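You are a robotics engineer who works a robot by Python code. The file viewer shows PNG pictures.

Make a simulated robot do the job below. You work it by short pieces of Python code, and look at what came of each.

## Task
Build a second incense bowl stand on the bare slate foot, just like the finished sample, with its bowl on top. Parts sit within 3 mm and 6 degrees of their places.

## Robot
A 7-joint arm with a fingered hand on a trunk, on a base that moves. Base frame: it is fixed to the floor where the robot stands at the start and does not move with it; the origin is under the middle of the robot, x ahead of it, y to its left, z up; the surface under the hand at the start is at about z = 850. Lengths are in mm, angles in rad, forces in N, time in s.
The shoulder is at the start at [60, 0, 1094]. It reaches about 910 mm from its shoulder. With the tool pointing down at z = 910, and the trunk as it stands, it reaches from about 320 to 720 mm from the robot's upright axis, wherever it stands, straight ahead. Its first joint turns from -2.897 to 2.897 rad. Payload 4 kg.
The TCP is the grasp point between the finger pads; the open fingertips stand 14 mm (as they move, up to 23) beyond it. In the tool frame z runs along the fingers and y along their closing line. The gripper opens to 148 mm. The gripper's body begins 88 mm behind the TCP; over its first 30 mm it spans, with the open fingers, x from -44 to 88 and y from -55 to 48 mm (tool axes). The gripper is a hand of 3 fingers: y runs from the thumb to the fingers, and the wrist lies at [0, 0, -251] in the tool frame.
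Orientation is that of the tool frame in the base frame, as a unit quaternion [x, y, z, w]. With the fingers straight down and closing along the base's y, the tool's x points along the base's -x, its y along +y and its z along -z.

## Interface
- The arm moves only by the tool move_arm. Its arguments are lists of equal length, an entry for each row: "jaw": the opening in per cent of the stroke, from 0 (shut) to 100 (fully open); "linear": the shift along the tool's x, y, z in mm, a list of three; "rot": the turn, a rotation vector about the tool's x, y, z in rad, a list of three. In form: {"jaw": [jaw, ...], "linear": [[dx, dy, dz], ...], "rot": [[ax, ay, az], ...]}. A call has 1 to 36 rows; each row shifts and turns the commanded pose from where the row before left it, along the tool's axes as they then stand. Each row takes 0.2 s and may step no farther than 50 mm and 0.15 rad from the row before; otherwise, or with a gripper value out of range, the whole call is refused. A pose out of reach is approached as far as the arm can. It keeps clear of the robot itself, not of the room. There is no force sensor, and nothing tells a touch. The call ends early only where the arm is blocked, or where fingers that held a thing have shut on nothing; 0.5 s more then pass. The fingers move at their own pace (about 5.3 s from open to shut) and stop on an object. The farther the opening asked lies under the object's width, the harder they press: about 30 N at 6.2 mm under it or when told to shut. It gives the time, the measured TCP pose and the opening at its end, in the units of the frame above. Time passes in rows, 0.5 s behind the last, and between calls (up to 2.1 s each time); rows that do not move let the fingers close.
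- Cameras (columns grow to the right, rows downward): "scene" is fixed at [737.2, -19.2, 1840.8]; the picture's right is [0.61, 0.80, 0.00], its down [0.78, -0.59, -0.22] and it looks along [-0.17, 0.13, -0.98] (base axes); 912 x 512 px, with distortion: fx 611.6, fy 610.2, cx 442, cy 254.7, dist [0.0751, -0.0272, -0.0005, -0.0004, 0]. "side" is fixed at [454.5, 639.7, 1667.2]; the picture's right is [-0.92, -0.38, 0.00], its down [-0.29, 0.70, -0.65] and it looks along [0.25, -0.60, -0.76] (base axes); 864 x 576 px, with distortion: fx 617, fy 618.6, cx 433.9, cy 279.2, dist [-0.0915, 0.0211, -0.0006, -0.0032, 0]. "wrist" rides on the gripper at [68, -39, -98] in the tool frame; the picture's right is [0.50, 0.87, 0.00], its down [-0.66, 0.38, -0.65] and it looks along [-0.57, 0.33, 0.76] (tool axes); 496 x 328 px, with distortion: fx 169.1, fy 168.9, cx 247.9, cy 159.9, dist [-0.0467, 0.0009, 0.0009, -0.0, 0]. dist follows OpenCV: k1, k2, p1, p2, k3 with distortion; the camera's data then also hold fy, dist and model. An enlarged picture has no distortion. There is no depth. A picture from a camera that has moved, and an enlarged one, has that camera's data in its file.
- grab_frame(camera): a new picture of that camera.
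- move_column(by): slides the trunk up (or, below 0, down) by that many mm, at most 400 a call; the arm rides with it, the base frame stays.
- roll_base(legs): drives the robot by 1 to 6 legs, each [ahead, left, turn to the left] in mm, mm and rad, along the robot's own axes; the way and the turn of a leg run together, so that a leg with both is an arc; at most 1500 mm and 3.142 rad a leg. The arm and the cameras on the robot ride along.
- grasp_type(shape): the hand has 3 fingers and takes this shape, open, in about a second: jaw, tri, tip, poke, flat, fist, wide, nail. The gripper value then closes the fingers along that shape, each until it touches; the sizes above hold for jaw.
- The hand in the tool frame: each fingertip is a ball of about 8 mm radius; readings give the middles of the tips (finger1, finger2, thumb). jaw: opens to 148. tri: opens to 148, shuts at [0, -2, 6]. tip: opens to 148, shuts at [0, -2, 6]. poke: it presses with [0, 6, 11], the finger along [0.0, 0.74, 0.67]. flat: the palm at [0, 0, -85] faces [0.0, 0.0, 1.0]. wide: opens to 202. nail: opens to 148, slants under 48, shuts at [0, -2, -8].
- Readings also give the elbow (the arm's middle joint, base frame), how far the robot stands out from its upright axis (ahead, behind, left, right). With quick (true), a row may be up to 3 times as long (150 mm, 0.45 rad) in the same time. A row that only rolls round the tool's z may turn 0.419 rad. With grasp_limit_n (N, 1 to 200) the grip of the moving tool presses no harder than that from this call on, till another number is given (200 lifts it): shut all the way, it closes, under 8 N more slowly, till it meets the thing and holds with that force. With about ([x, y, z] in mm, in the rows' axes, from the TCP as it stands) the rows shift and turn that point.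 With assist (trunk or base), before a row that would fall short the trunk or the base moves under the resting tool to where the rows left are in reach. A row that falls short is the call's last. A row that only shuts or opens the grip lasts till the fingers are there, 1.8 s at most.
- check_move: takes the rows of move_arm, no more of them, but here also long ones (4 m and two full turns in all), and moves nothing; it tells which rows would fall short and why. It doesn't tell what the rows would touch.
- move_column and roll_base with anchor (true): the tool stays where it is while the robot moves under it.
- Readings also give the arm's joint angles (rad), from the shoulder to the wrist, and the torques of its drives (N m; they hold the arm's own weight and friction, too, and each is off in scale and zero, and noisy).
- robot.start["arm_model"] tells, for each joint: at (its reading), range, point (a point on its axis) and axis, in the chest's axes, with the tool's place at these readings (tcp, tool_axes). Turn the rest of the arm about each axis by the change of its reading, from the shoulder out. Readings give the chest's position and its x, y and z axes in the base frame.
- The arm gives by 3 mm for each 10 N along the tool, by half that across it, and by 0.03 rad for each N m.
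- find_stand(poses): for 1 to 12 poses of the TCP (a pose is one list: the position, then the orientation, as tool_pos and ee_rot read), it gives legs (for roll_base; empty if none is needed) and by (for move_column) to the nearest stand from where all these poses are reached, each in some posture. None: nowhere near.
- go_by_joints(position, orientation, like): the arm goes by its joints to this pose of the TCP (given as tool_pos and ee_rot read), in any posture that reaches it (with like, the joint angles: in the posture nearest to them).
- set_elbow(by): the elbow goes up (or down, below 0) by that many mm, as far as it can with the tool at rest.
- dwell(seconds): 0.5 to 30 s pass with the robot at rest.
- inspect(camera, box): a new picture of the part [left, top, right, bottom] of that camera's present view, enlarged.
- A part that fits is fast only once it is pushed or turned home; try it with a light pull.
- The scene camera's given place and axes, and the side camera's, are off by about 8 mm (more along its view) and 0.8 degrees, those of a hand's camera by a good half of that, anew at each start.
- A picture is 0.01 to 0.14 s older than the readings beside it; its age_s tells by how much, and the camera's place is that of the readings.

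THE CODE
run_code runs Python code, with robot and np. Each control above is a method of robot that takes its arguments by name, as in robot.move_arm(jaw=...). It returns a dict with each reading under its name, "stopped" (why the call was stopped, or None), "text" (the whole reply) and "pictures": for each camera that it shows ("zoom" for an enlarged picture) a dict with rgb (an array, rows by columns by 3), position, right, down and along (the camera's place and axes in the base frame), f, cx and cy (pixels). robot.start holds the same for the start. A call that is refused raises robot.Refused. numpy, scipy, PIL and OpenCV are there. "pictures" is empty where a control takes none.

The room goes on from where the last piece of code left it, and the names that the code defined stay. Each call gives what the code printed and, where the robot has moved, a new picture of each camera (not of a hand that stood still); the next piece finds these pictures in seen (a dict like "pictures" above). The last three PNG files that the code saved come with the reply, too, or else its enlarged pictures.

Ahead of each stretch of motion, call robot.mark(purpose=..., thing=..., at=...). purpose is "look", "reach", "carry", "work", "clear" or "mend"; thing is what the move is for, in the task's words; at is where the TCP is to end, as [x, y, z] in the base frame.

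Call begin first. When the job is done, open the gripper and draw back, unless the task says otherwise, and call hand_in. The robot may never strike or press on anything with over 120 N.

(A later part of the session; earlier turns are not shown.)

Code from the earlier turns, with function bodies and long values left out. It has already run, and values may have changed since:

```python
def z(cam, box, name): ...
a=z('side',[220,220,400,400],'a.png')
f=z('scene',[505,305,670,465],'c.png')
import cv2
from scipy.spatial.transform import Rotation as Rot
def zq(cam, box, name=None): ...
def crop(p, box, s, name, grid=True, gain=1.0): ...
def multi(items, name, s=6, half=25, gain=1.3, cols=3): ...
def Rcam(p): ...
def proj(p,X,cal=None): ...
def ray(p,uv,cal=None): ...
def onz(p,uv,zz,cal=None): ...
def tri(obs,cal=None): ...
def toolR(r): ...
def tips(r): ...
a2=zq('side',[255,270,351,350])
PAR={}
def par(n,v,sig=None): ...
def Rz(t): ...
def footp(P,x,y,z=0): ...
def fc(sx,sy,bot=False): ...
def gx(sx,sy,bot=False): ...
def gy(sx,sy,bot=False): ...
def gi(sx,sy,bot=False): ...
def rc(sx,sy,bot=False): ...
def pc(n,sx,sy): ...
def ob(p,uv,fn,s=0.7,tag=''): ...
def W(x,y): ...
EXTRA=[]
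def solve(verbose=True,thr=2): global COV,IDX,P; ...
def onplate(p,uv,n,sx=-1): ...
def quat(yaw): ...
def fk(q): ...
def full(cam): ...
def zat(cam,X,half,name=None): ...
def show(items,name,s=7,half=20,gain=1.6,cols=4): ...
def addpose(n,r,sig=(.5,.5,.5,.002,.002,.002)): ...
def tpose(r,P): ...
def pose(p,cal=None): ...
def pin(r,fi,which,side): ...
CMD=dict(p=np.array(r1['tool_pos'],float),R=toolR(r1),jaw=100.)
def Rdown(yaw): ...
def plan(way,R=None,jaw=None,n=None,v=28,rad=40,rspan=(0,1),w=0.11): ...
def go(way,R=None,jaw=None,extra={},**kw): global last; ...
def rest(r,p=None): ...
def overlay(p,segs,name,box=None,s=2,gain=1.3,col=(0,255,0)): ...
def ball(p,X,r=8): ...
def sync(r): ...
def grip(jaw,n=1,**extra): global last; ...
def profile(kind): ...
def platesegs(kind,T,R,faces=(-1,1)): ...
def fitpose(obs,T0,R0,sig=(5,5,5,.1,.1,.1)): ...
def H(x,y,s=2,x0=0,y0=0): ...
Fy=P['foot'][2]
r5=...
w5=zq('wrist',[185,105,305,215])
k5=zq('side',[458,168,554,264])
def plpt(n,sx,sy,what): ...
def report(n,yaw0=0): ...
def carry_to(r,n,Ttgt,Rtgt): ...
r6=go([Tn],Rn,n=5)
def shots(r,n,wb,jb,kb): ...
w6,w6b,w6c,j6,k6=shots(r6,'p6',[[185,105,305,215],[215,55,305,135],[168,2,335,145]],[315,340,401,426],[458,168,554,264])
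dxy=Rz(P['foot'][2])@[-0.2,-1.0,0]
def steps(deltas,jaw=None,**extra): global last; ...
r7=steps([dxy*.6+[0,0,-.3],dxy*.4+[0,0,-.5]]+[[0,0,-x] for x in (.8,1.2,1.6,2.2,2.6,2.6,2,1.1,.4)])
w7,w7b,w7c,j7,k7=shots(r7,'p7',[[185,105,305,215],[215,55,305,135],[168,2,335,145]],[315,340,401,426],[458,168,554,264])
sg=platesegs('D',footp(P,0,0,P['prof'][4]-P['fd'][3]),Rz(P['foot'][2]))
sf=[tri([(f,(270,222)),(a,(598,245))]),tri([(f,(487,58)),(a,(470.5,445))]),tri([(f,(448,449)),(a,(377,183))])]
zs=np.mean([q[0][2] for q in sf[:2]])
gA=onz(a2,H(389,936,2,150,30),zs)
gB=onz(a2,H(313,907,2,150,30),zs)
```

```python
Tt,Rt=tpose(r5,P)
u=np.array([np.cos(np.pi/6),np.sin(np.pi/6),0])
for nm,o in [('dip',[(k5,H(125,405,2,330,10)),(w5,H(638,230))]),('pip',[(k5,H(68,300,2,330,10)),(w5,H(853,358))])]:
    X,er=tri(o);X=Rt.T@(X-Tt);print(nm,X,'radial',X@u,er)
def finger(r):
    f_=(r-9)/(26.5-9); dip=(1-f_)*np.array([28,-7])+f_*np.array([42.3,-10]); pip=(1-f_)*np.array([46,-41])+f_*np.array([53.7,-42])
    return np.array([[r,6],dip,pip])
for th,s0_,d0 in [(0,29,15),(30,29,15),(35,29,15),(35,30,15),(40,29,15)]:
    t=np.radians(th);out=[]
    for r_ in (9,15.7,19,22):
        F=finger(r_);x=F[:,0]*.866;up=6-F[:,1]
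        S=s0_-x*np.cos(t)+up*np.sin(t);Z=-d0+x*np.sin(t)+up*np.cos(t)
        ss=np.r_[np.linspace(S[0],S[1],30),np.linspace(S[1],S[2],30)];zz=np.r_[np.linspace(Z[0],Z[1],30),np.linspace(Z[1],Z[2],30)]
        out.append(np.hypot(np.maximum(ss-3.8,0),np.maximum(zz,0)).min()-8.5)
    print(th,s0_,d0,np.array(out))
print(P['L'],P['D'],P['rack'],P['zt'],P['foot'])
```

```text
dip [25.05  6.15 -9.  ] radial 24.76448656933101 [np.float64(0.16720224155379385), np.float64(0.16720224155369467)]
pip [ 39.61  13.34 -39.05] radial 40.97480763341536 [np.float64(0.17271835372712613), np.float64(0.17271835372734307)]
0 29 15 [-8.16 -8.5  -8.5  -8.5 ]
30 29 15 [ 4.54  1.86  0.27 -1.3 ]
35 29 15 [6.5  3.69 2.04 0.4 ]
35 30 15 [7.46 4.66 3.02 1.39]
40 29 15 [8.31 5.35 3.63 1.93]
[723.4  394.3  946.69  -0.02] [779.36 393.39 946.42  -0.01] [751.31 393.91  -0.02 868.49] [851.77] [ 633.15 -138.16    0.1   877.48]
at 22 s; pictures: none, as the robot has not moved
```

```python
TH=np.radians(35)
RL=Rz(P['L'][3])@Rot.from_rotvec([TH,0,0]).as_matrix()@Rdown(-np.pi/2)
gL=P['L'][:3]+Rz(P['L'][3])@[5.3,-30,-15]-6*RL[:,2]; print(gL)
way=[CMD['p']+[0,0,95],[690,200,1040],gL+[0,0,85],gL+[0,0,45]]
rows,_=plan(way,RL,jaw=21,n=28,rad=55,rspan=(.25,.9)); ck=robot.check_move(**rows);print(ck['text'])
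if 'every row' in ck['text']:
    robot.mark(purpose='clear',thing='dark plate in the slate foot',at=list(way[0]))
    grip(21)
    robot.mark(purpose='reach',thing='light plate (slot down) in the rack',at=list(gL))
    r8=go(way,RL,jaw=21,n=28,rad=55,rspan=(.25,.9))
```

```text
[728.16 360.78 936.61]
every row is in reach
fingertips at the last pose, as now bent (base frame): [[734.0, 366.0, 981.0], [734.0, 358.0, 974.0], [718.0, 362.0, 977.0]]
stopped None [('clock', 22.8), ('tool_pos', [637.6, -139.1, 940.2]), ('gripper_width', 30.9), ('fingertips', [[20.3, 13.1, 5.3], [-20.7, 11.7, 6.3], [0.4, -24.2, 5.7]]), ('joint torques', [-0.07, -23.05, -1.66, -5.17, -0.1, 0.0, 0.07])]
rows 28 stopped None
  tool_pos [730.2, 358.3, 981.0]
  gripper_width 31.0
  fingertips [[20.2, 11.6, 5.6], [-20.7, 11.7, 6.3], [-0.2, -22.9, 5.6]]
  joint angles [-0.073, 0.602, 0.035, 1.609, 0.723, 0.986, -0.312]
  joint torques [0.06, -22.3, 0.71, -5.03, 0.58, 0.07, 0.05]
  chest position [167.6, 168.0, 1093.2]
  err [ 2.04 -2.48 -0.61] [-0.0005 -0.0012 -0.0033]
at 29 s; pictures: scene, wrist, side
```

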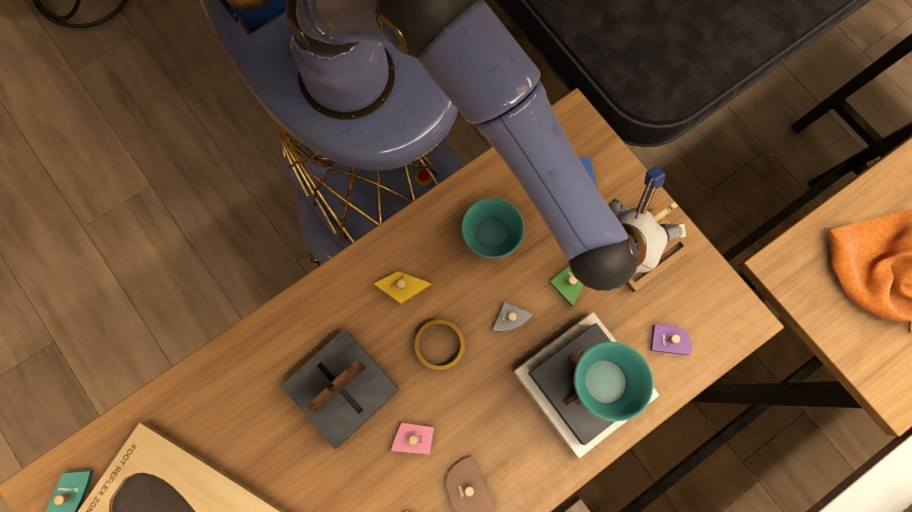

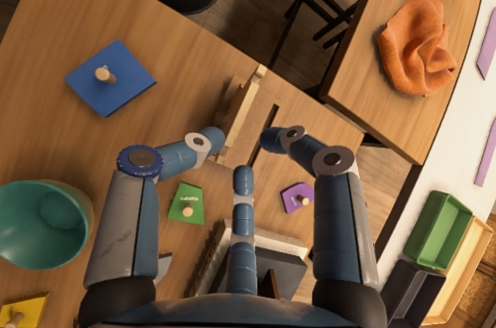

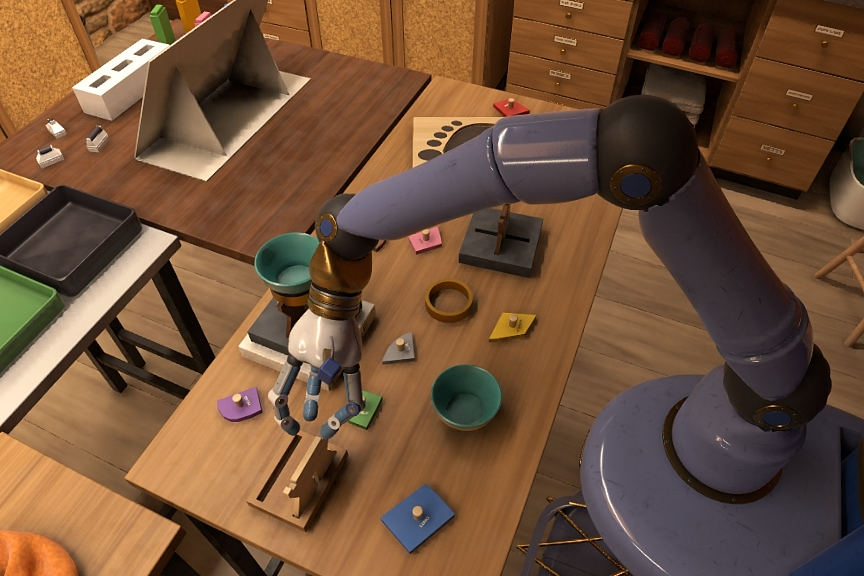

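```python
w8,j8,k8=shots(r8,'p8',[[200,55,310,185]],[298,345,384,431],[235,402,331,498])
k8f=zq('side',[458,168,554,264])
par('D8',P['D7']);P['D8']=P['D7'].copy()
itemsB=[(w8,pc('L',-1,1)),(w8,pc('L',1,1)),(w8,pc('L',-1,-1)),(w8,pc('L',1,-1)),(k8,pc('L',-1,-1)),(k8,pc('L',1,-1)),(k8,pc('L',-1,1)),(k8,pc('L',1,1))]
show(itemsB,'a.png')
itemsC=[(p,plpt('D8',sx,sy,'top')) for p in (j8,k8f) for sy in (-1,1) for sx in (-1,1)]
show(itemsC,'b.png')
overlay(w8,platesegs('L',P['L'][:3],Rz(P['L'][3])),'c.png');
```

```text
rest [730.24 360.22 980.13] [ 2.08 -0.55 -1.48] [ 1.06 -1.96  1.19]
0 wrist [259.8  23.2]
1 wrist [276.7  34.5]
2 wrist [150.4 270. ]
3 wrist [168.5 277.3]
4 side [700.4 141.9]
5 side [671.1 129.9]
6 side [460.8 548.9]
7 side [429.7 534.9]
0 scene [225.5 385.8]
1 scene [245.8 409.3]
2 scene [537.5  95.1]
3 scene [558.  117.7]
4 side [476.6 104.6]
5 side [451.9 100.1]
6 side [409.7 330.1]
7 side [383.5 325. ]
at 29 s; pictures: a.png, b.png, c.png
```

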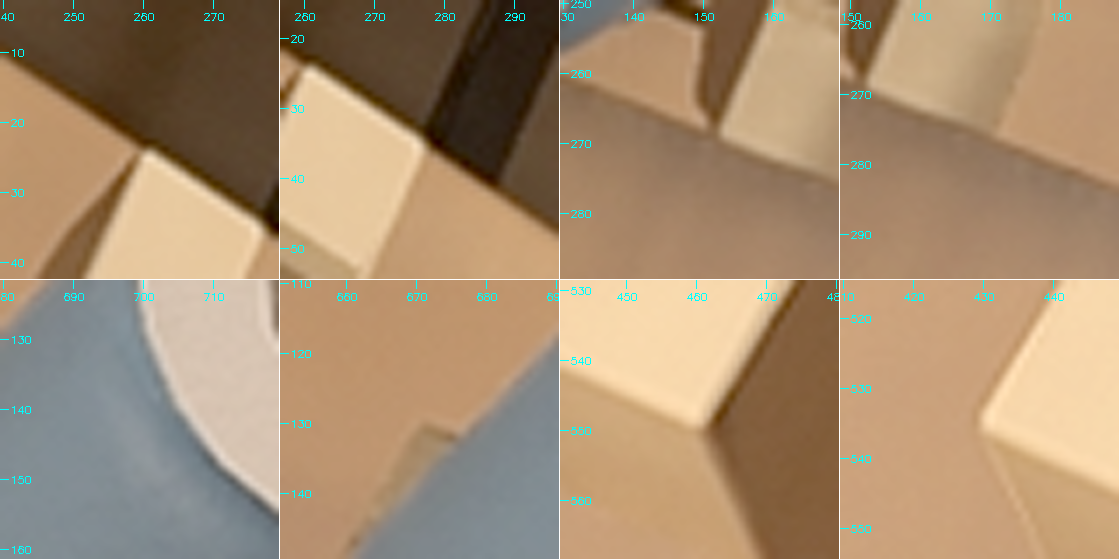

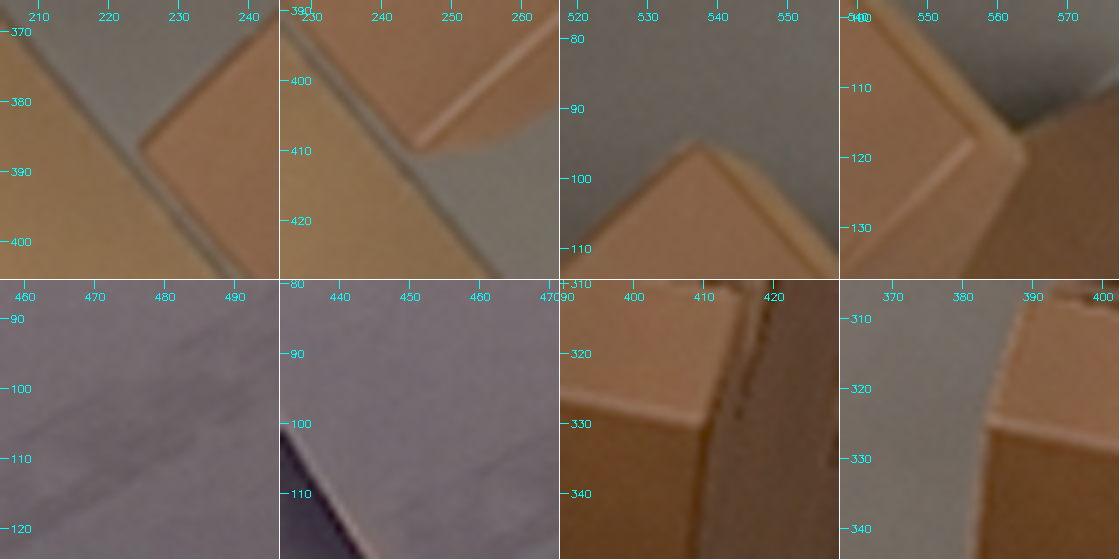

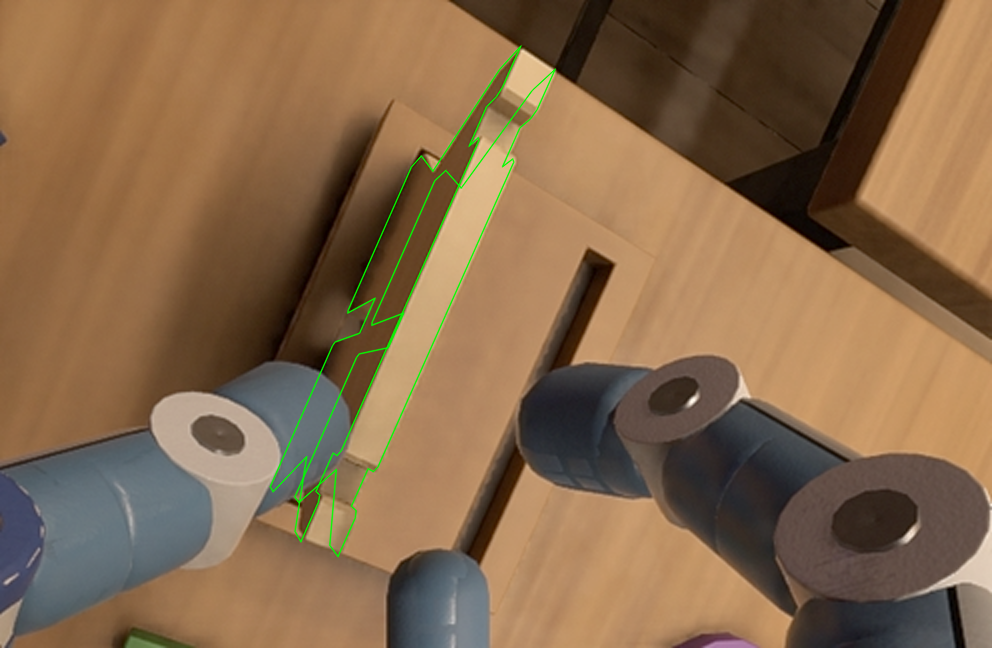

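```python
for (p,fn),uv in zip(itemsB[:4],[(260.3,23.3),(277.5,35),(152.2,269),(171,276)]): ob(p,uv,fn,0.7)
for (p,fn),uv in zip(itemsC[:4]+itemsC[6:],[(224.3,386.3),(244.6,410.3),(537,94.8),(557.3,117.5),(410,330),(383.5,324.7)]): ob(p,uv,fn,0.6)
EXTRA.append(lambda P: Rot.from_matrix(Rz(-P['foot'][2])@Rot.from_rotvec(P['D8'][3:]).as_matrix()).as_rotvec()[:2]/.002)
solve(False,thr=2.8);report('D8');sync(r8)
gL=P['L'][:3]+Rz(P['L'][3])@[5.0,-30,-15]-6*RL[:,2]
robot.mark(purpose='reach',thing='light plate (slot down) in the rack',at=list(gL))
r9=go([gL+[0,0,25],gL],RL,n=7,rad=10)
r10=grip(0,grasp_limit_n=16)
w10,j10,k10=shots(r10,'p10',[[200,45,320,185]],[605,190,700,280],[235,402,351,520])
overlay(w10,platesegs('L',P['L'][:3],Rz(P['L'][3])),'a.png');overlay(k10,platesegs('L',P['L'][:3],Rz(P['L'][3]),(-1,)),'b.png',box=(300,0,750,576));
```

```text
cost 115.63476830736536 229
top [-0.06 -0.62 78.25] rot deg [-0.03 -0.    0.58]
 bottom -1 [  0.45 -50.41  -9.99]
 bottom 0 [ -0.05  -0.67 -10.01]
 bottom 1 [ -0.55  49.07 -10.04]
sync shift [ 1.62 -0.85 -0.77] [ 1.68 -1.78 -0.19]
rows 7 stopped None
  tool_pos [727.1, 359.0, 935.2]
  gripper_width 31.0
  fingertips [[20.2, 11.6, 5.6], [-20.7, 11.7, 6.3], [-0.2, -22.9, 5.6]]
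  joint angles [-0.059, 0.67, 0.058, 1.646, 0.756, 0.901, -0.387]
  joint torques [-0.04, -23.23, 1.1, -4.61, 0.54, 0.1, 0.11]
  chest position [167.6, 168.0, 1093.2]
  err [-0.95 -2.07 -1.3 ] [-0.0018 -0.0025 -0.0038]
stopped None [('clock', 32.5), ('tool_pos', [727.1, 359.2, 935.3]), ('gripper_width', 12.2), ('fingertips', [[5.1, 5.1, 3.4], [-6.5, 4.6, 2.8], [0.1, -12.6, 4.8]]), ('joint torques', [0.29, -23.0, 0.71, -4.93, 0.56, 0.1, 0.08])]
rest [727.69 361.68 936.78] [-0.36  0.61  0.28] [ 0.67 -0.7  -1.24]
at 33 s; pictures: scene, wrist, side, a.png, b.png
```

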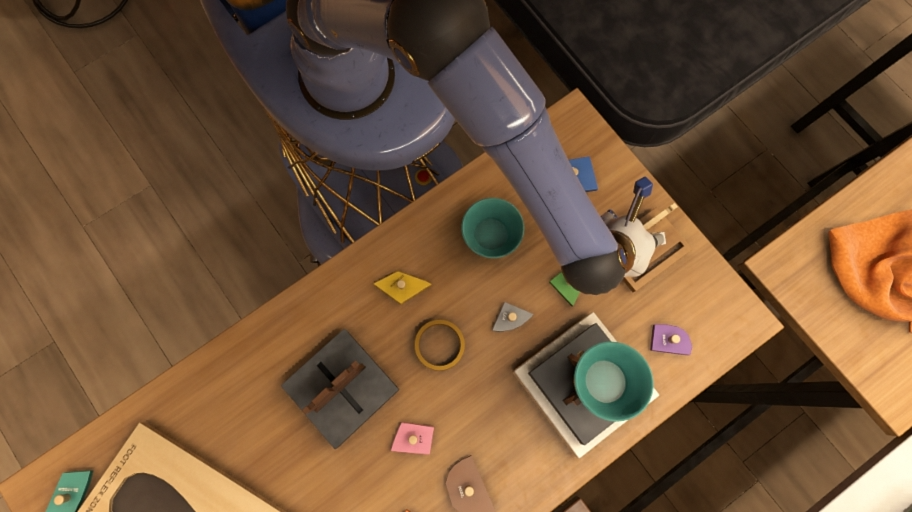

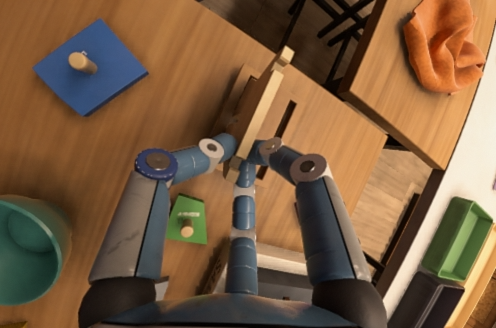

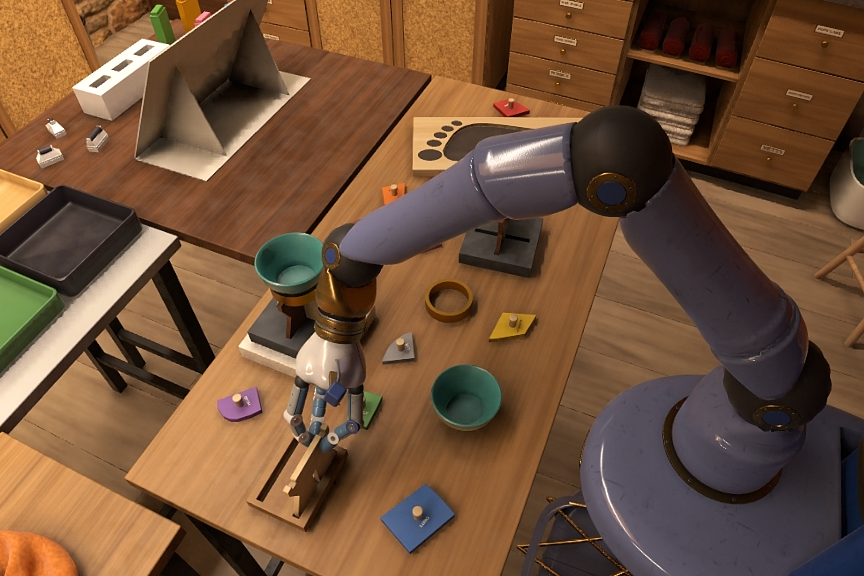

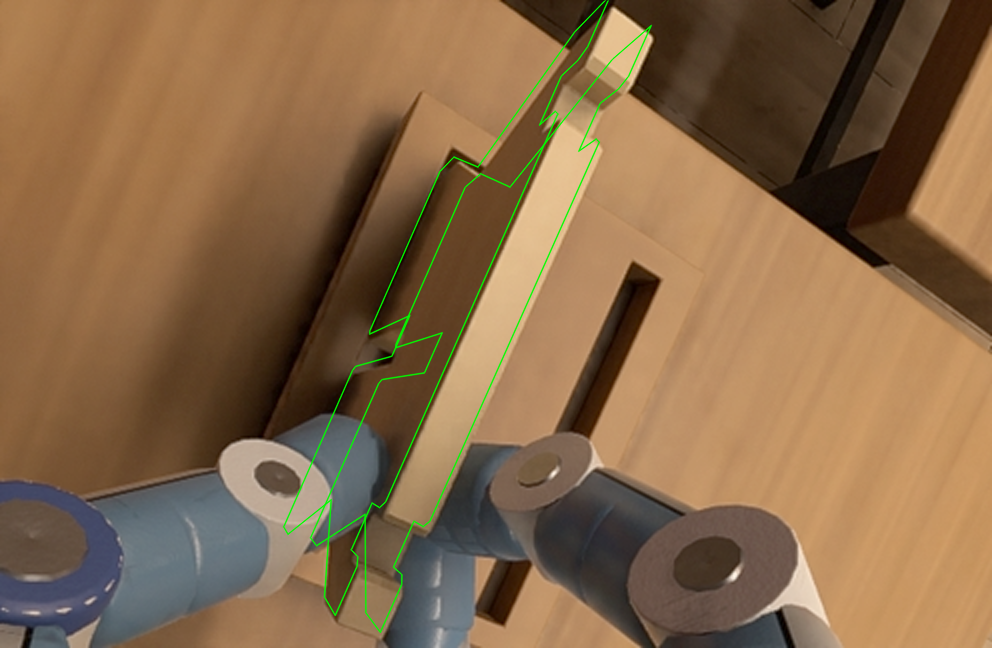

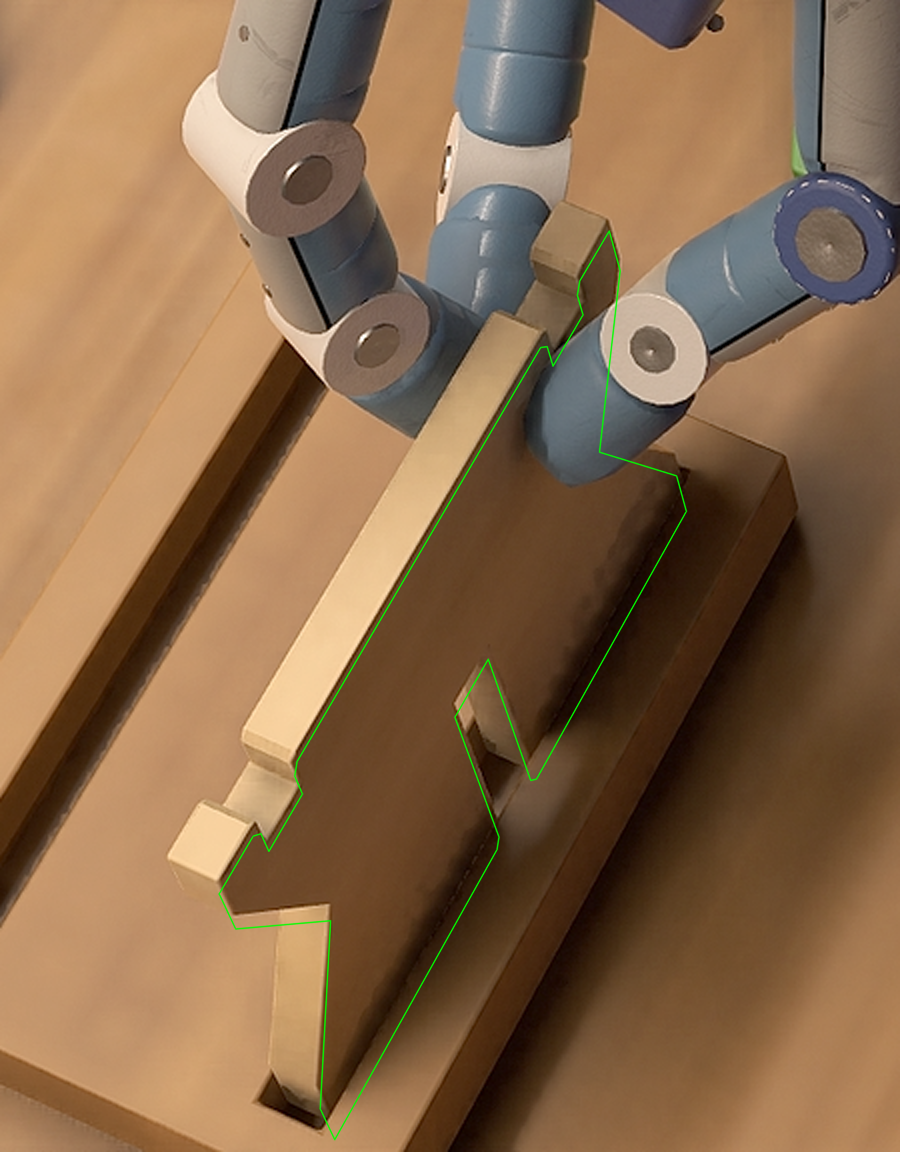

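```python
P['L10']=np.r_[P['L'][:3]+[0.3,-1,1],0,0,P['L'][3]]
RLt=Rz(P['foot'][2]-np.pi/2)
Tn,Rn=carry_to(r10,'L10',footp(P,0,0,78.2+90+14),RLt); print(Tn)
robot.mark(purpose='carry',thing='light plate across the dark plate in the slate foot',at=list(Tn-[0,0,104]))
way=[CMD['p']+[0,0,125],[650,200,1080],Tn+[0,0,35],Tn]
rows,_=plan(way,Rn,n=36,rad=60,rspan=(.25,.88)); ck=robot.check_move(**rows);print(ck['text'])
if 'every row' in ck['text']: r11=go(way,Rn,n=36,rad=60,rspan=(.25,.88))
```

```text
[ 601.98 -145.73 1048.77]
every row is in reach
fingertips at the last pose, as now bent (base frame): [[607.0, -151.0, 1051.0], [597.0, -152.0, 1045.0], [602.0, -133.0, 1047.0]]
rows 36 stopped None
  tool_pos [600.4, -146.0, 1052.6]
  gripper_width 11.8
  fingertips [[5.1, 5.1, 3.4], [-6.5, 4.6, 2.8], [-0.3, -14.0, 4.8]]
  joint angles [0.565, 0.26, -0.45, 1.943, 0.899, 0.873, -0.089]
  joint torques [-0.27, -16.44, -1.03, -5.29, 0.52, 0.03, 0.12]
  chest position [167.5, 167.9, 1093.2]
  err [-1.58 -0.27  3.83] [ 0.0007  0.0055 -0.0034]
at 40 s; pictures: scene, wrist, side
```

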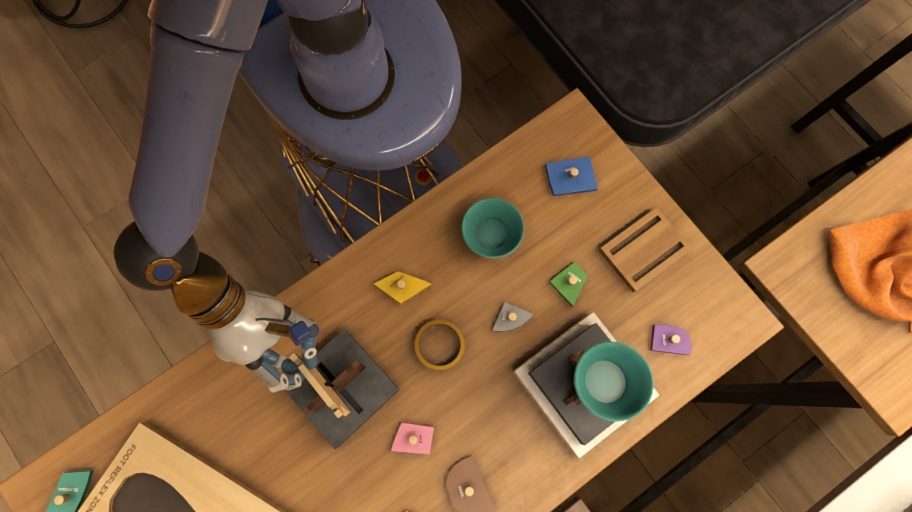

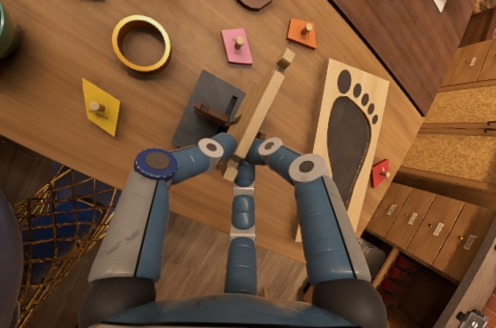

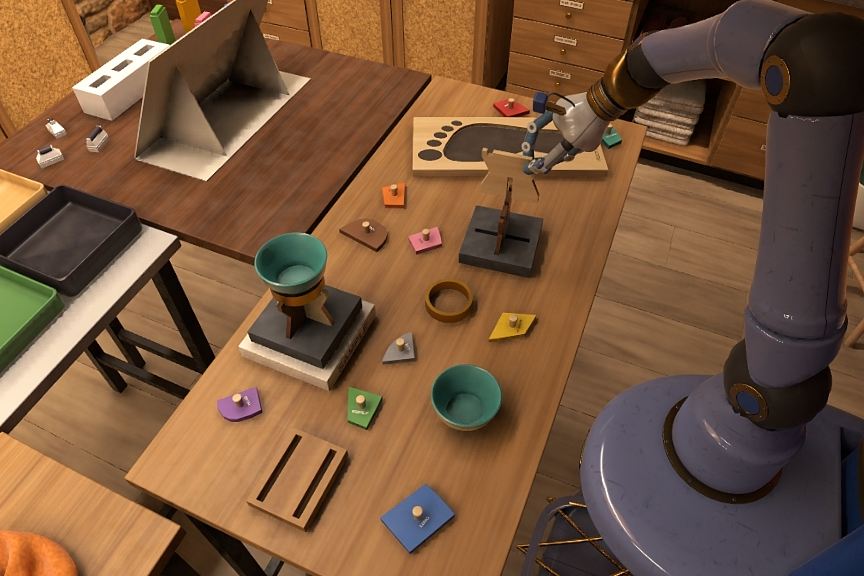

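```python
w11,w11b,j11,k11=shots(r11,'p11',[[200,45,320,185],[168,62,262,155]],[282,342,368,428],[462,138,558,234])
crop(w11,(60,0,380,324),3,'a.png',gain=1.5); crop(k11,(220,20,660,480),2,'b.png',gain=1.6); crop(j11,(230,50,700,480),2,'c.png',gain=1.5)
```

```text
rest [ 600.06 -146.85 1050.02] [-1.93 -1.12  1.25] [ 1.45  0.8  -1.43]
at 40 s; pictures: a.png, b.png, c.png
```

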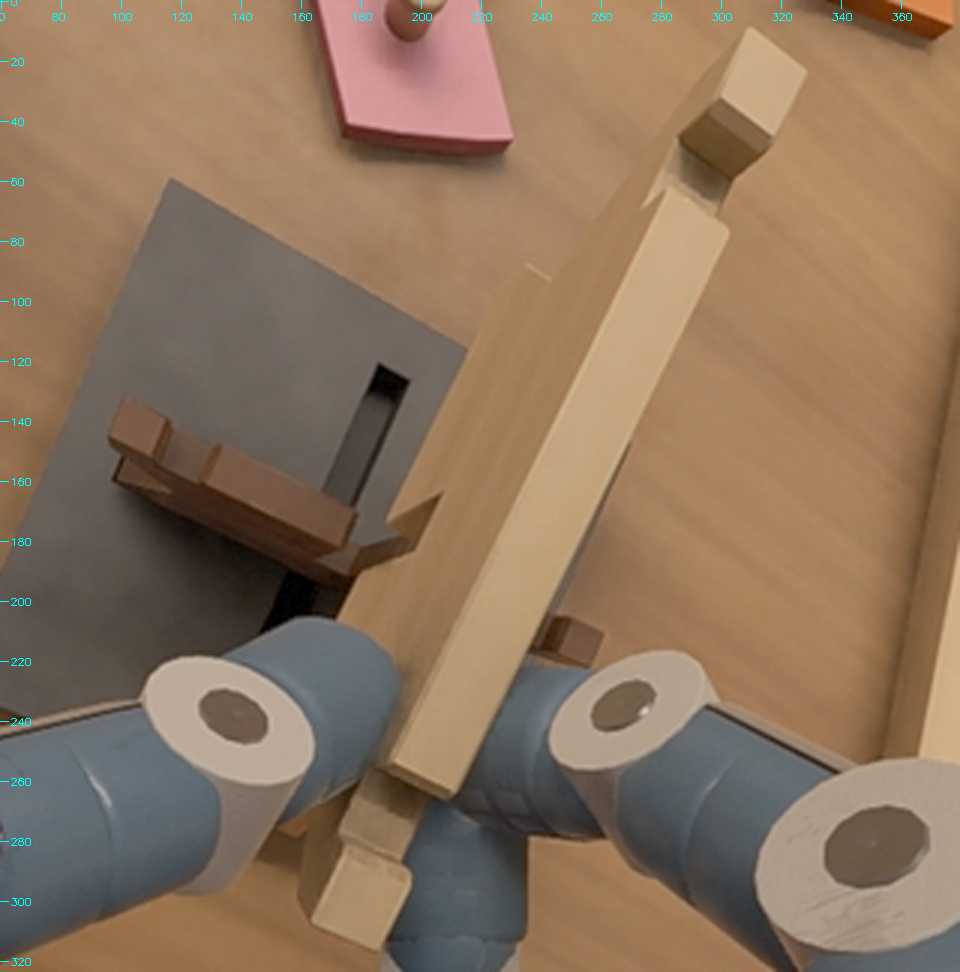

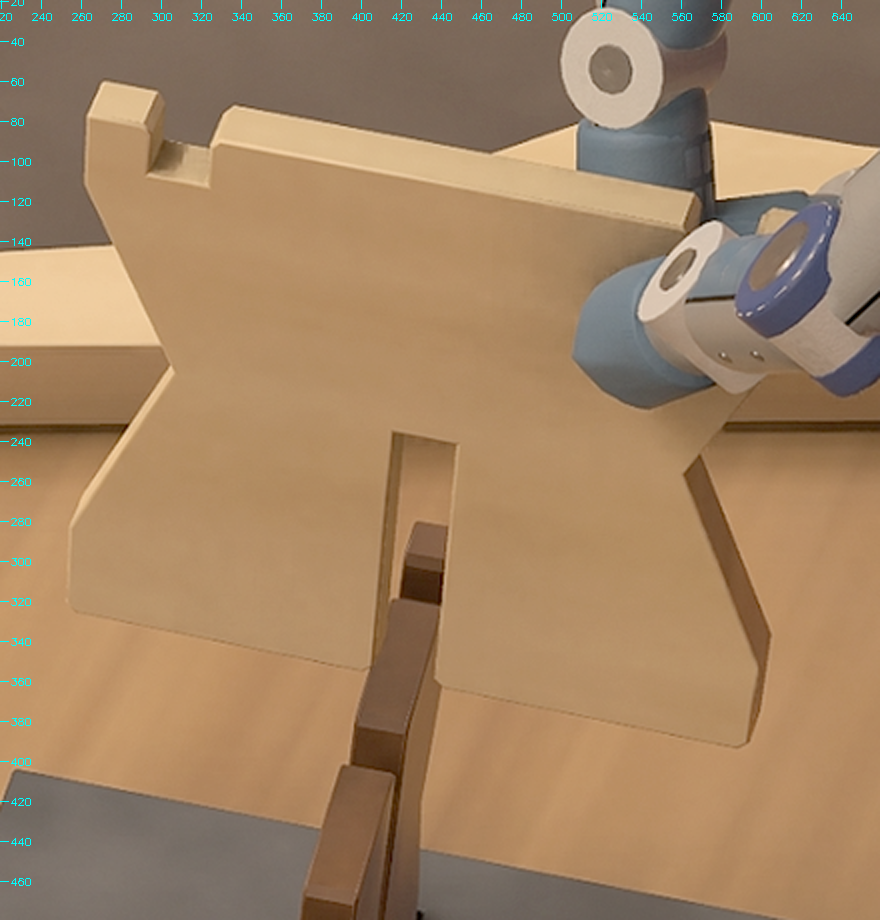

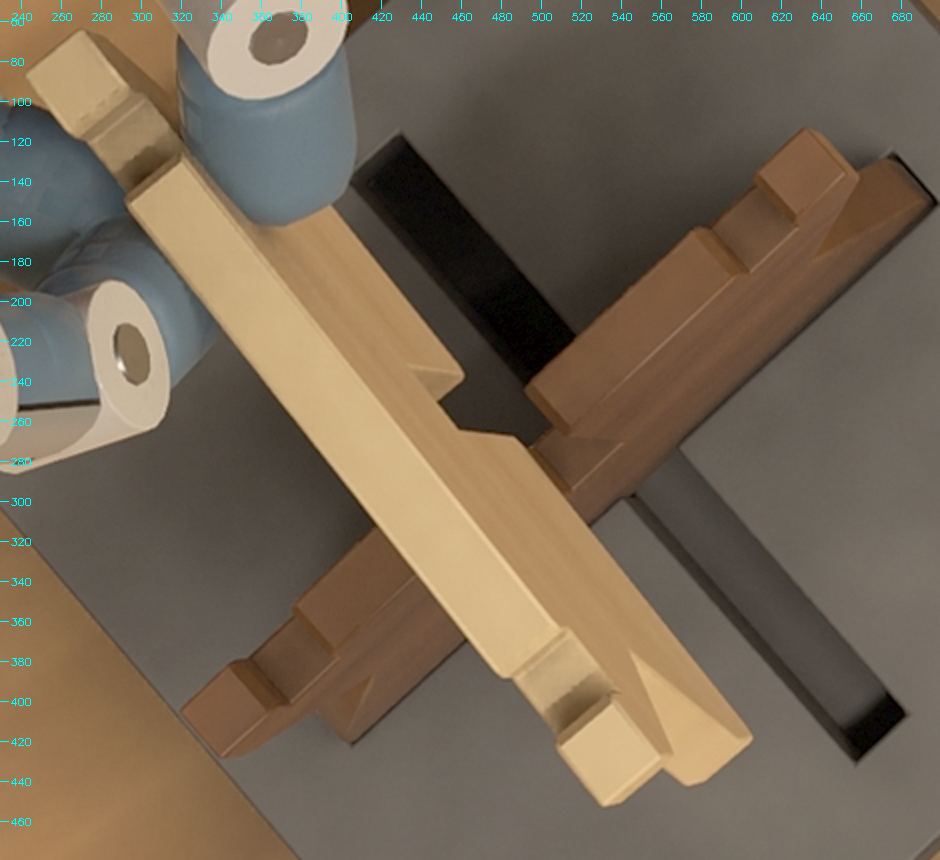

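```python
par('slot',[4.6,44.5],[.3,1])
def slotp(n,sx,sy): return lambda P: plpt(n,sx,sy,(P['slot'][0],-P['slot'][1]))(P)
def feat(n,q): return slotp(n,q[0],q[1]) if q[2]=='slot' else plpt(n,*q)
par('L11',list(footp(P,0,0,183))+[0,0,Fy-np.pi/2])
for (x,y),q in [((87,117),(-1,1,'top')),((104,80),(1,1,'top')),((85,182),(-1,1,'ear')),((175,371),(-1,1,'waist')),((70,527),(-1,1,'kink')),((682,474),(-1,-1,'waist')),((758,668),(-1,-1,'kink')),((392,431),(-1,1,'slot')),((459,444),(-1,-1,'slot'))]: ob(k11,H(x,y,2,220,20),feat('L11',q),0.8)
for (x,y),q in [((82,27),(-1,-1,'top')),((25,75),(1,-1,'top')),((661,757),(-1,1,'top')),((607,808),(1,1,'top')),((633,650),(-1,1,'waist')),((409,365),(-1,-1,'slot'))]: ob(j11,H(x,y,2,230,50),feat('L11',q),0.8)
WL=[((749,26),(-1,1,'top')),((808,70),(1,1,'top')),((310,922),(-1,-1,'top')),((378,952),(1,-1,'top')),((551,281),(-1,1,'waist')),((444,490),(-1,1,'slot'))]
for (x,y),q in WL: ob(w11,H(x,y,3,60),feat('L11',q),0.7)
for (x,y),fn in [((170,177),fc(1,1)),((379,362),gx(1,1)),((411,380),gx(1,-1)),((124,396),plpt('D8',1,1,'top')),((107,436),plpt('D8',-1,1,'top')),((604,631),plpt('D8',1,-1,'top'))]: ob(w11,H(x,y,3,60),fn,0.6)
solve(False,thr=2.2);report('L11',-np.pi/2);report('D8');print(P['slot'],P['prof'],P['pd'],P['fd'],P['p11']*[1,1,1,1e3,1e3,1e3])
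R=Rot.from_rotvec(P['L11'][3:]).as_matrix()
for xy in [(76,611),(68,600),(361,670),(372,664),(441,686),(435,677),(738,747),(749,740)]:
    C,dd=ray(k11,H(*xy,2,220,20));C=R.T@(C-P['L11'][:3]);dd=R.T@dd;print((C+dd*(-P['pd'][1]-C[0])/dd[0])[1:])
```

```text
res 31 scene [318.3 122.5] [-1.24  1.01] 
res 131 wrist [302.  48.] [-0.86 -1.27] 
res 197 scene [501.88 160.38] [-0.35 -1.6 ] 
res 241 scene [533.25 453.75] [-1.35 -1.4 ] 
cost 138.71097095335085 256
top [ -1.51   0.31 182.9 ] rot deg [-1.33  1.26 -2.53]
 bottom -1 [-53.23   0.51  95.61]
 bottom 0 [-3.5  -1.7  94.54]
 bottom 1 [46.24 -3.91 93.48]
top [-0.16 -0.58 78.44] rot deg [-0.02 -0.    0.56]
 bottom -1 [  0.32 -50.4   -9.94]
 bottom 0 [-0.16 -0.61 -9.96]
 bottom 1 [-0.65 49.18 -9.98]
[ 4.62 44.31] [12.03 36.09 41.41 73.63 88.4 ] [49.79  3.74] [64.8  50.7   4.71 12.28] [ 0.08  1.48  0.68  0.86  1.07 -0.22]
[ 48.36 -89.17]
[ 49.61 -87.39]
[  6.09 -89.21]
[  4.58 -87.65]
[ -5.63 -89.12]
[ -4.64 -87.66]
[-48.64 -89.07]
[-50.04 -87.34]
at 40 s; pictures: none, as the robot has not moved
```

```python
sync(r11)
RLt=Rz(P['foot'][2]-np.pi/2)
Tn,Rn=carry_to(r11,'L11',footp(P,-0.1,-0.35,171),RLt); print(Tn)
r12=go([Tn],Rn,n=5)
w12,w12b,j12,k12=shots(r12,'p12',[[200,45,320,185],[168,62,262,155]],[282,342,368,428],[462,138,558,234])
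def gray(p): 
    g_=cv2.cvtColor(p['rgb'],cv2.COLOR_RGB2GRAY).astype(np.float32); return cv2.GaussianBlur(g_,(0,0),0.7)
par('L12',list(footp(P,-0.1,-0.35,171))+[0,0,Fy-np.pi/2]);P['L12']=PAR['L12']['v']
def Litems(n,w_,j_,k_):
    return [(k_,feat(n,q)) for q in [(-1,1,'top'),(-1,1,'waist'),(-1,-1,'waist'),(-1,1,'slot')]]+[(j_,feat(n,q)) for q in [(-1,-1,'top'),(1,-1,'top'),(-1,1,'top'),(1,1,'top')]]+[(w_,feat(n,q)) for q in [(-1,1,'top'),(1,-1,'top'),(-1,1,'slot'),(-1,1,'waist')]]+[(w_,fc(1,1)),(w_,gx(1,1)),(w_,plpt('D8',-1,1,'top')),(w_,plpt('D8',1,-1,'top'))]
itemsB=Litems('L12',w12,j12,k12); show(itemsB,'a.png',s=8,half=16)
```

```text
sync shift [-1.84  0.37  1.93] [ 2.31  1.87 -1.66]
[ 602.12 -147.03 1038.  ]
rows 5 stopped None
  tool_pos [600.3, -148.5, 1037.9]
  gripper_width 11.8
  fingertips [[4.0, 5.3, 3.8], [-6.5, 4.6, 2.8], [-0.3, -14.0, 4.8]]
  joint angles [0.606, 0.307, -0.433, 1.934, 0.958, 0.908, -0.185]
  joint torques [0.22, -16.87, -0.87, -4.99, 0.67, 0.09, 0.06]
  chest position [167.6, 167.8, 1093.2]
  err [-1.82 -1.47 -0.1 ] [-0.0094  0.0023 -0.0052]
rest [ 603.08 -147.32 1039.8 ] [ 0.96 -0.29  1.8 ] [-8.77 -2.96 -4.91]
0 side [254.9 111.6]
1 side [293.9 239.1]
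2 side [548.9 286.9]
3 side [403.4 267.8]
4 scene [278.  81.]
5 scene [251.6 104.6]
6 scene [577.3 426.5]
7 scene [550.8 451.2]
8 wrist [303.1  12.7]
9 wrist [182.3 317.7]
10 wrist [203.6 164.8]
11 wrist [238.9  94.3]
12 wrist [119.5  63.1]
13 wrist [188.3 128.1]
14 wrist [ 92.9 147.1]
15 wrist [264.2 221.7]
at 41 s; pictures: scene, wrist, side, a.png
```

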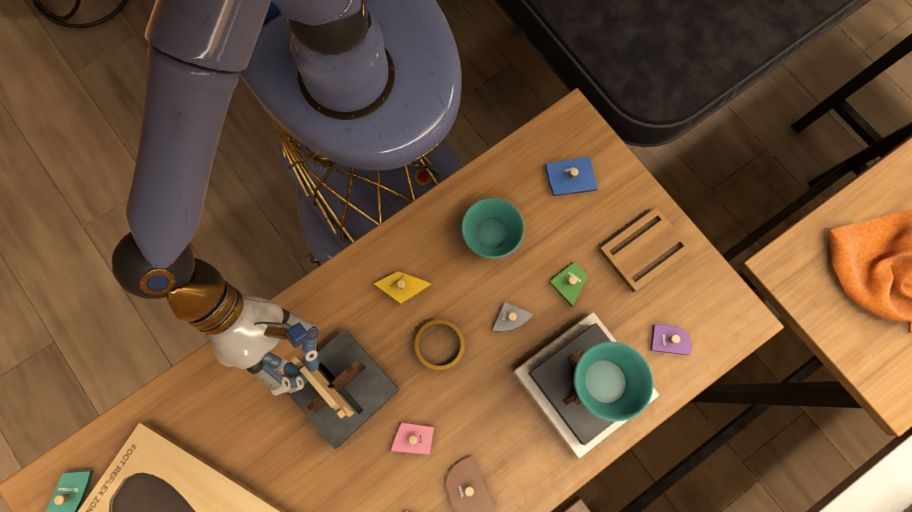

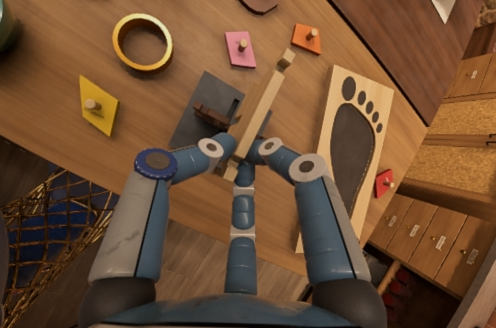

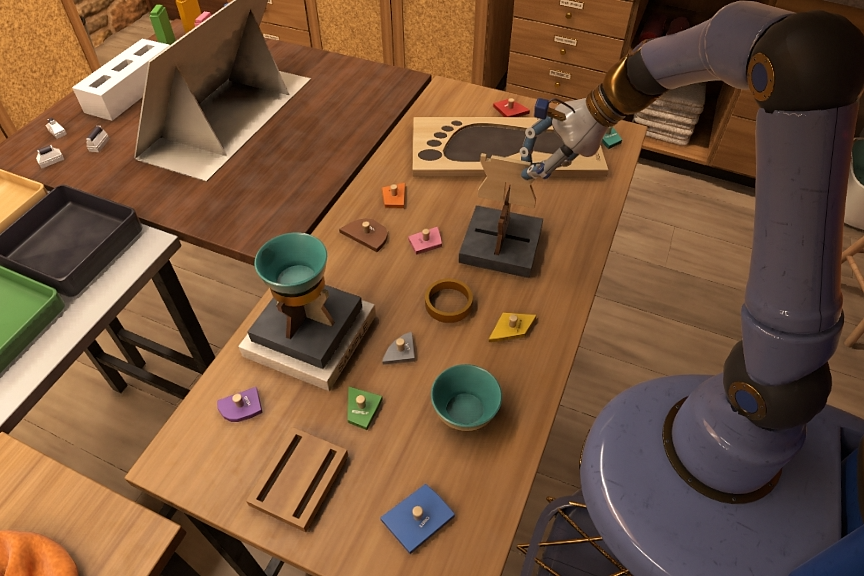

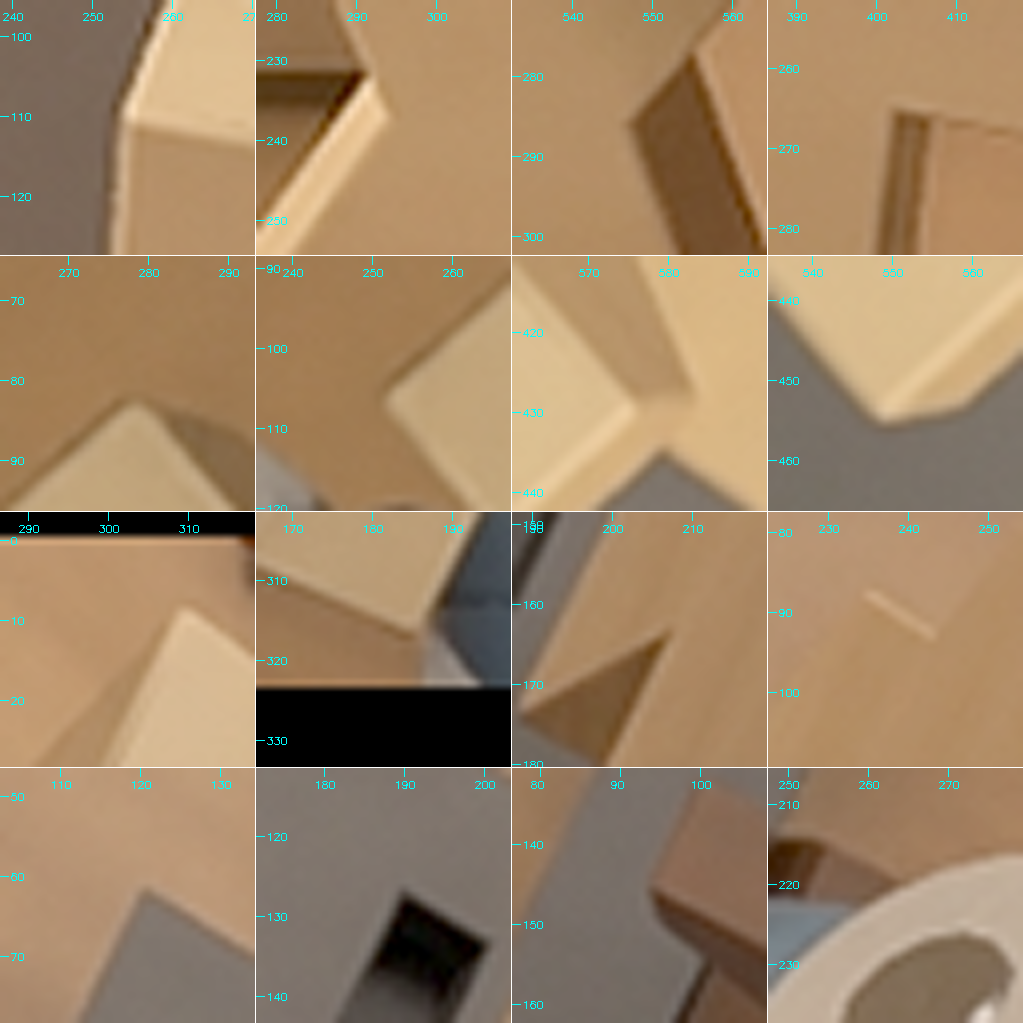

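```python
def addobs(items,uvs,s=0.6):
    for (p,fn),uv in zip(items,uvs):
        if uv is not None: ob(p,uv,fn,s)
def rigid(n1,r1_,n2,r2_,sp=.1,sr=.001):
    def f_(P):
        o=[]
        for n,r in ((n1,r1_),(n2,r2_)):
            Tt,Rt=tpose(r,P);o.append((Rt.T@(P[n][:3]-Tt),Rt.T@Rot.from_rotvec(P[n][3:]).as_matrix()))
        return np.r_[(o[0][0]-o[1][0])/sp,Rot.from_matrix(o[0][1].T@o[1][1]).as_rotvec()/sr]
    EXTRA.append(f_)
addobs(itemsB,[(253.7,110.8),(294.5,237.2),(547,285.8),(402,264.8),(278.5,82),(251.3,106.3),(576.2,429.8),(549,455.5),(309.3,8.3),(185.6,317.2),(207.6,163),(243.4,93.3),(120.4,61.4),(189.7,126.6),(94,145.8),None])
rigid('L11',r11,'L12',r12)
solve(False,thr=2.4);report('L12',-np.pi/2);report('D8');print(P['p12']*[1,1,1,1e3,1e3,1e3])
```

```text
res 131 wrist [302.  48.] [-0.85 -1.26] 
res 241 scene [533.25 453.75] [-1.42 -1.3 ] 
res 242 scene [546.25 374.75] [-1.79 -0.77] 
cost 149.11815987803925 271
top [  0.24  -0.76 171.01] rot deg [-0.5   0.02 -0.32]
 bottom -1 [-49.59  -1.25  82.64]
 bottom 0 [ 0.21 -1.53 82.62]
 bottom 1 [50.01 -1.81 82.61]
top [-0.17 -0.58 78.42] rot deg [-0.02 -0.    0.56]
 bottom -1 [  0.32 -50.41  -9.96]
 bottom 0 [-0.17 -0.61 -9.97]
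 bottom 1 [-0.65 49.19 -9.99]
[-0.4   0.05 -1.52  0.97  1.54 -0.69]
at 41 s; pictures: none, as the robot has not moved
```

```python
sync(r12)
Tn,Rn=carry_to(r12,'L12',footp(P,-0.15,-0.45,170),RLt); print(Tn)
rowsA,endA=plan([Tn],Rn,n=2); sv=dict(CMD); CMD.update(endA)
rowsB,endB=plan([Tn-[0,0,76]],Rn,n=18); CMD.update(endB)
r13=robot.move_arm(**{q:rowsA[q]+rowsB[q] for q in rowsA}); print(r13['text'])
w13,w13b,j13,k13=shots(r13,'p13',[[200,45,320,185],[150,30,262,155]],[292,342,378,428],[458,168,554,264])
par('L13',list(footp(P,-0.15,-0.45,94))+[0,0,Fy-np.pi/2]);P['L13']=PAR['L13']['v']
itemsB=Litems('L13',w13,j13,k13); show(itemsB,'a.png',s=8,half=16); crop(k13,(200,60,680,560),2,'b.png',gain=1.6)
```

```text
sync shift [ 0.56 -0.24  0.28] [-7.8  -1.41 -5.59]
[ 602.3  -147.08 1037.21]
clock: 45.5
tool_pos: [601.2, -146.9, 961.9]
ee_rot: [0.949, 0.067, 0.307, -0.037]
gripper_width: 11.8
shape: jaw
fingertips: [[4.0, 5.3, 3.8], [-6.5, 4.6, 2.8], [-0.3, -14.0, 4.8]]
joint angles: [0.644, 0.457, -0.4, 1.998, 1.157, 0.838, -0.431]
joint torques: [0.31, -17.98, -1.02, -4.34, 0.62, 0.19, 0.03]
elbow: [360.0, 46.5, 1382.0]
joints allow a turn about the tool's z of: [3.491, -2.618]
trunk travel left (down, up): [-529.0, 61.0]
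robot x, y, heading: [168.2, 169.0, -0.01]
stands out: [461.0, 326.0, 311.0, 396.0]
chest position: [167.6, 167.9, 1093.0]
chest axes: [[1.0, -0.0041, -0.0001], [0.0041, 1.0, 0.0], [0.0001, 0.0, 1.0]]
rest [ 602.46 -147.28  961.23] [ 0.16 -0.2   0.02] [2.42 1.2  5.68]
0 side [263.5 146.2]
1 side [301.2 261.9]
2 side [542.7 309.6]
3 side [404.8 289.1]
4 scene [293.1 100.8]
5 scene [269.  122.5]
6 scene [567.4 416.3]
7 scene [543.2 438.8]
8 wrist [309.8   9.2]
9 wrist [184.2 316.9]
10 wrist [208.  163.4]
11 wrist [244.  93.]
12 wrist [129.6   2.2]
13 wrist [221.9  96.8]
14 wrist [ 86.2 101. ]
15 wrist [347.1 226. ]
at 45 s; pictures: scene, wrist, side, a.png, b.png
```

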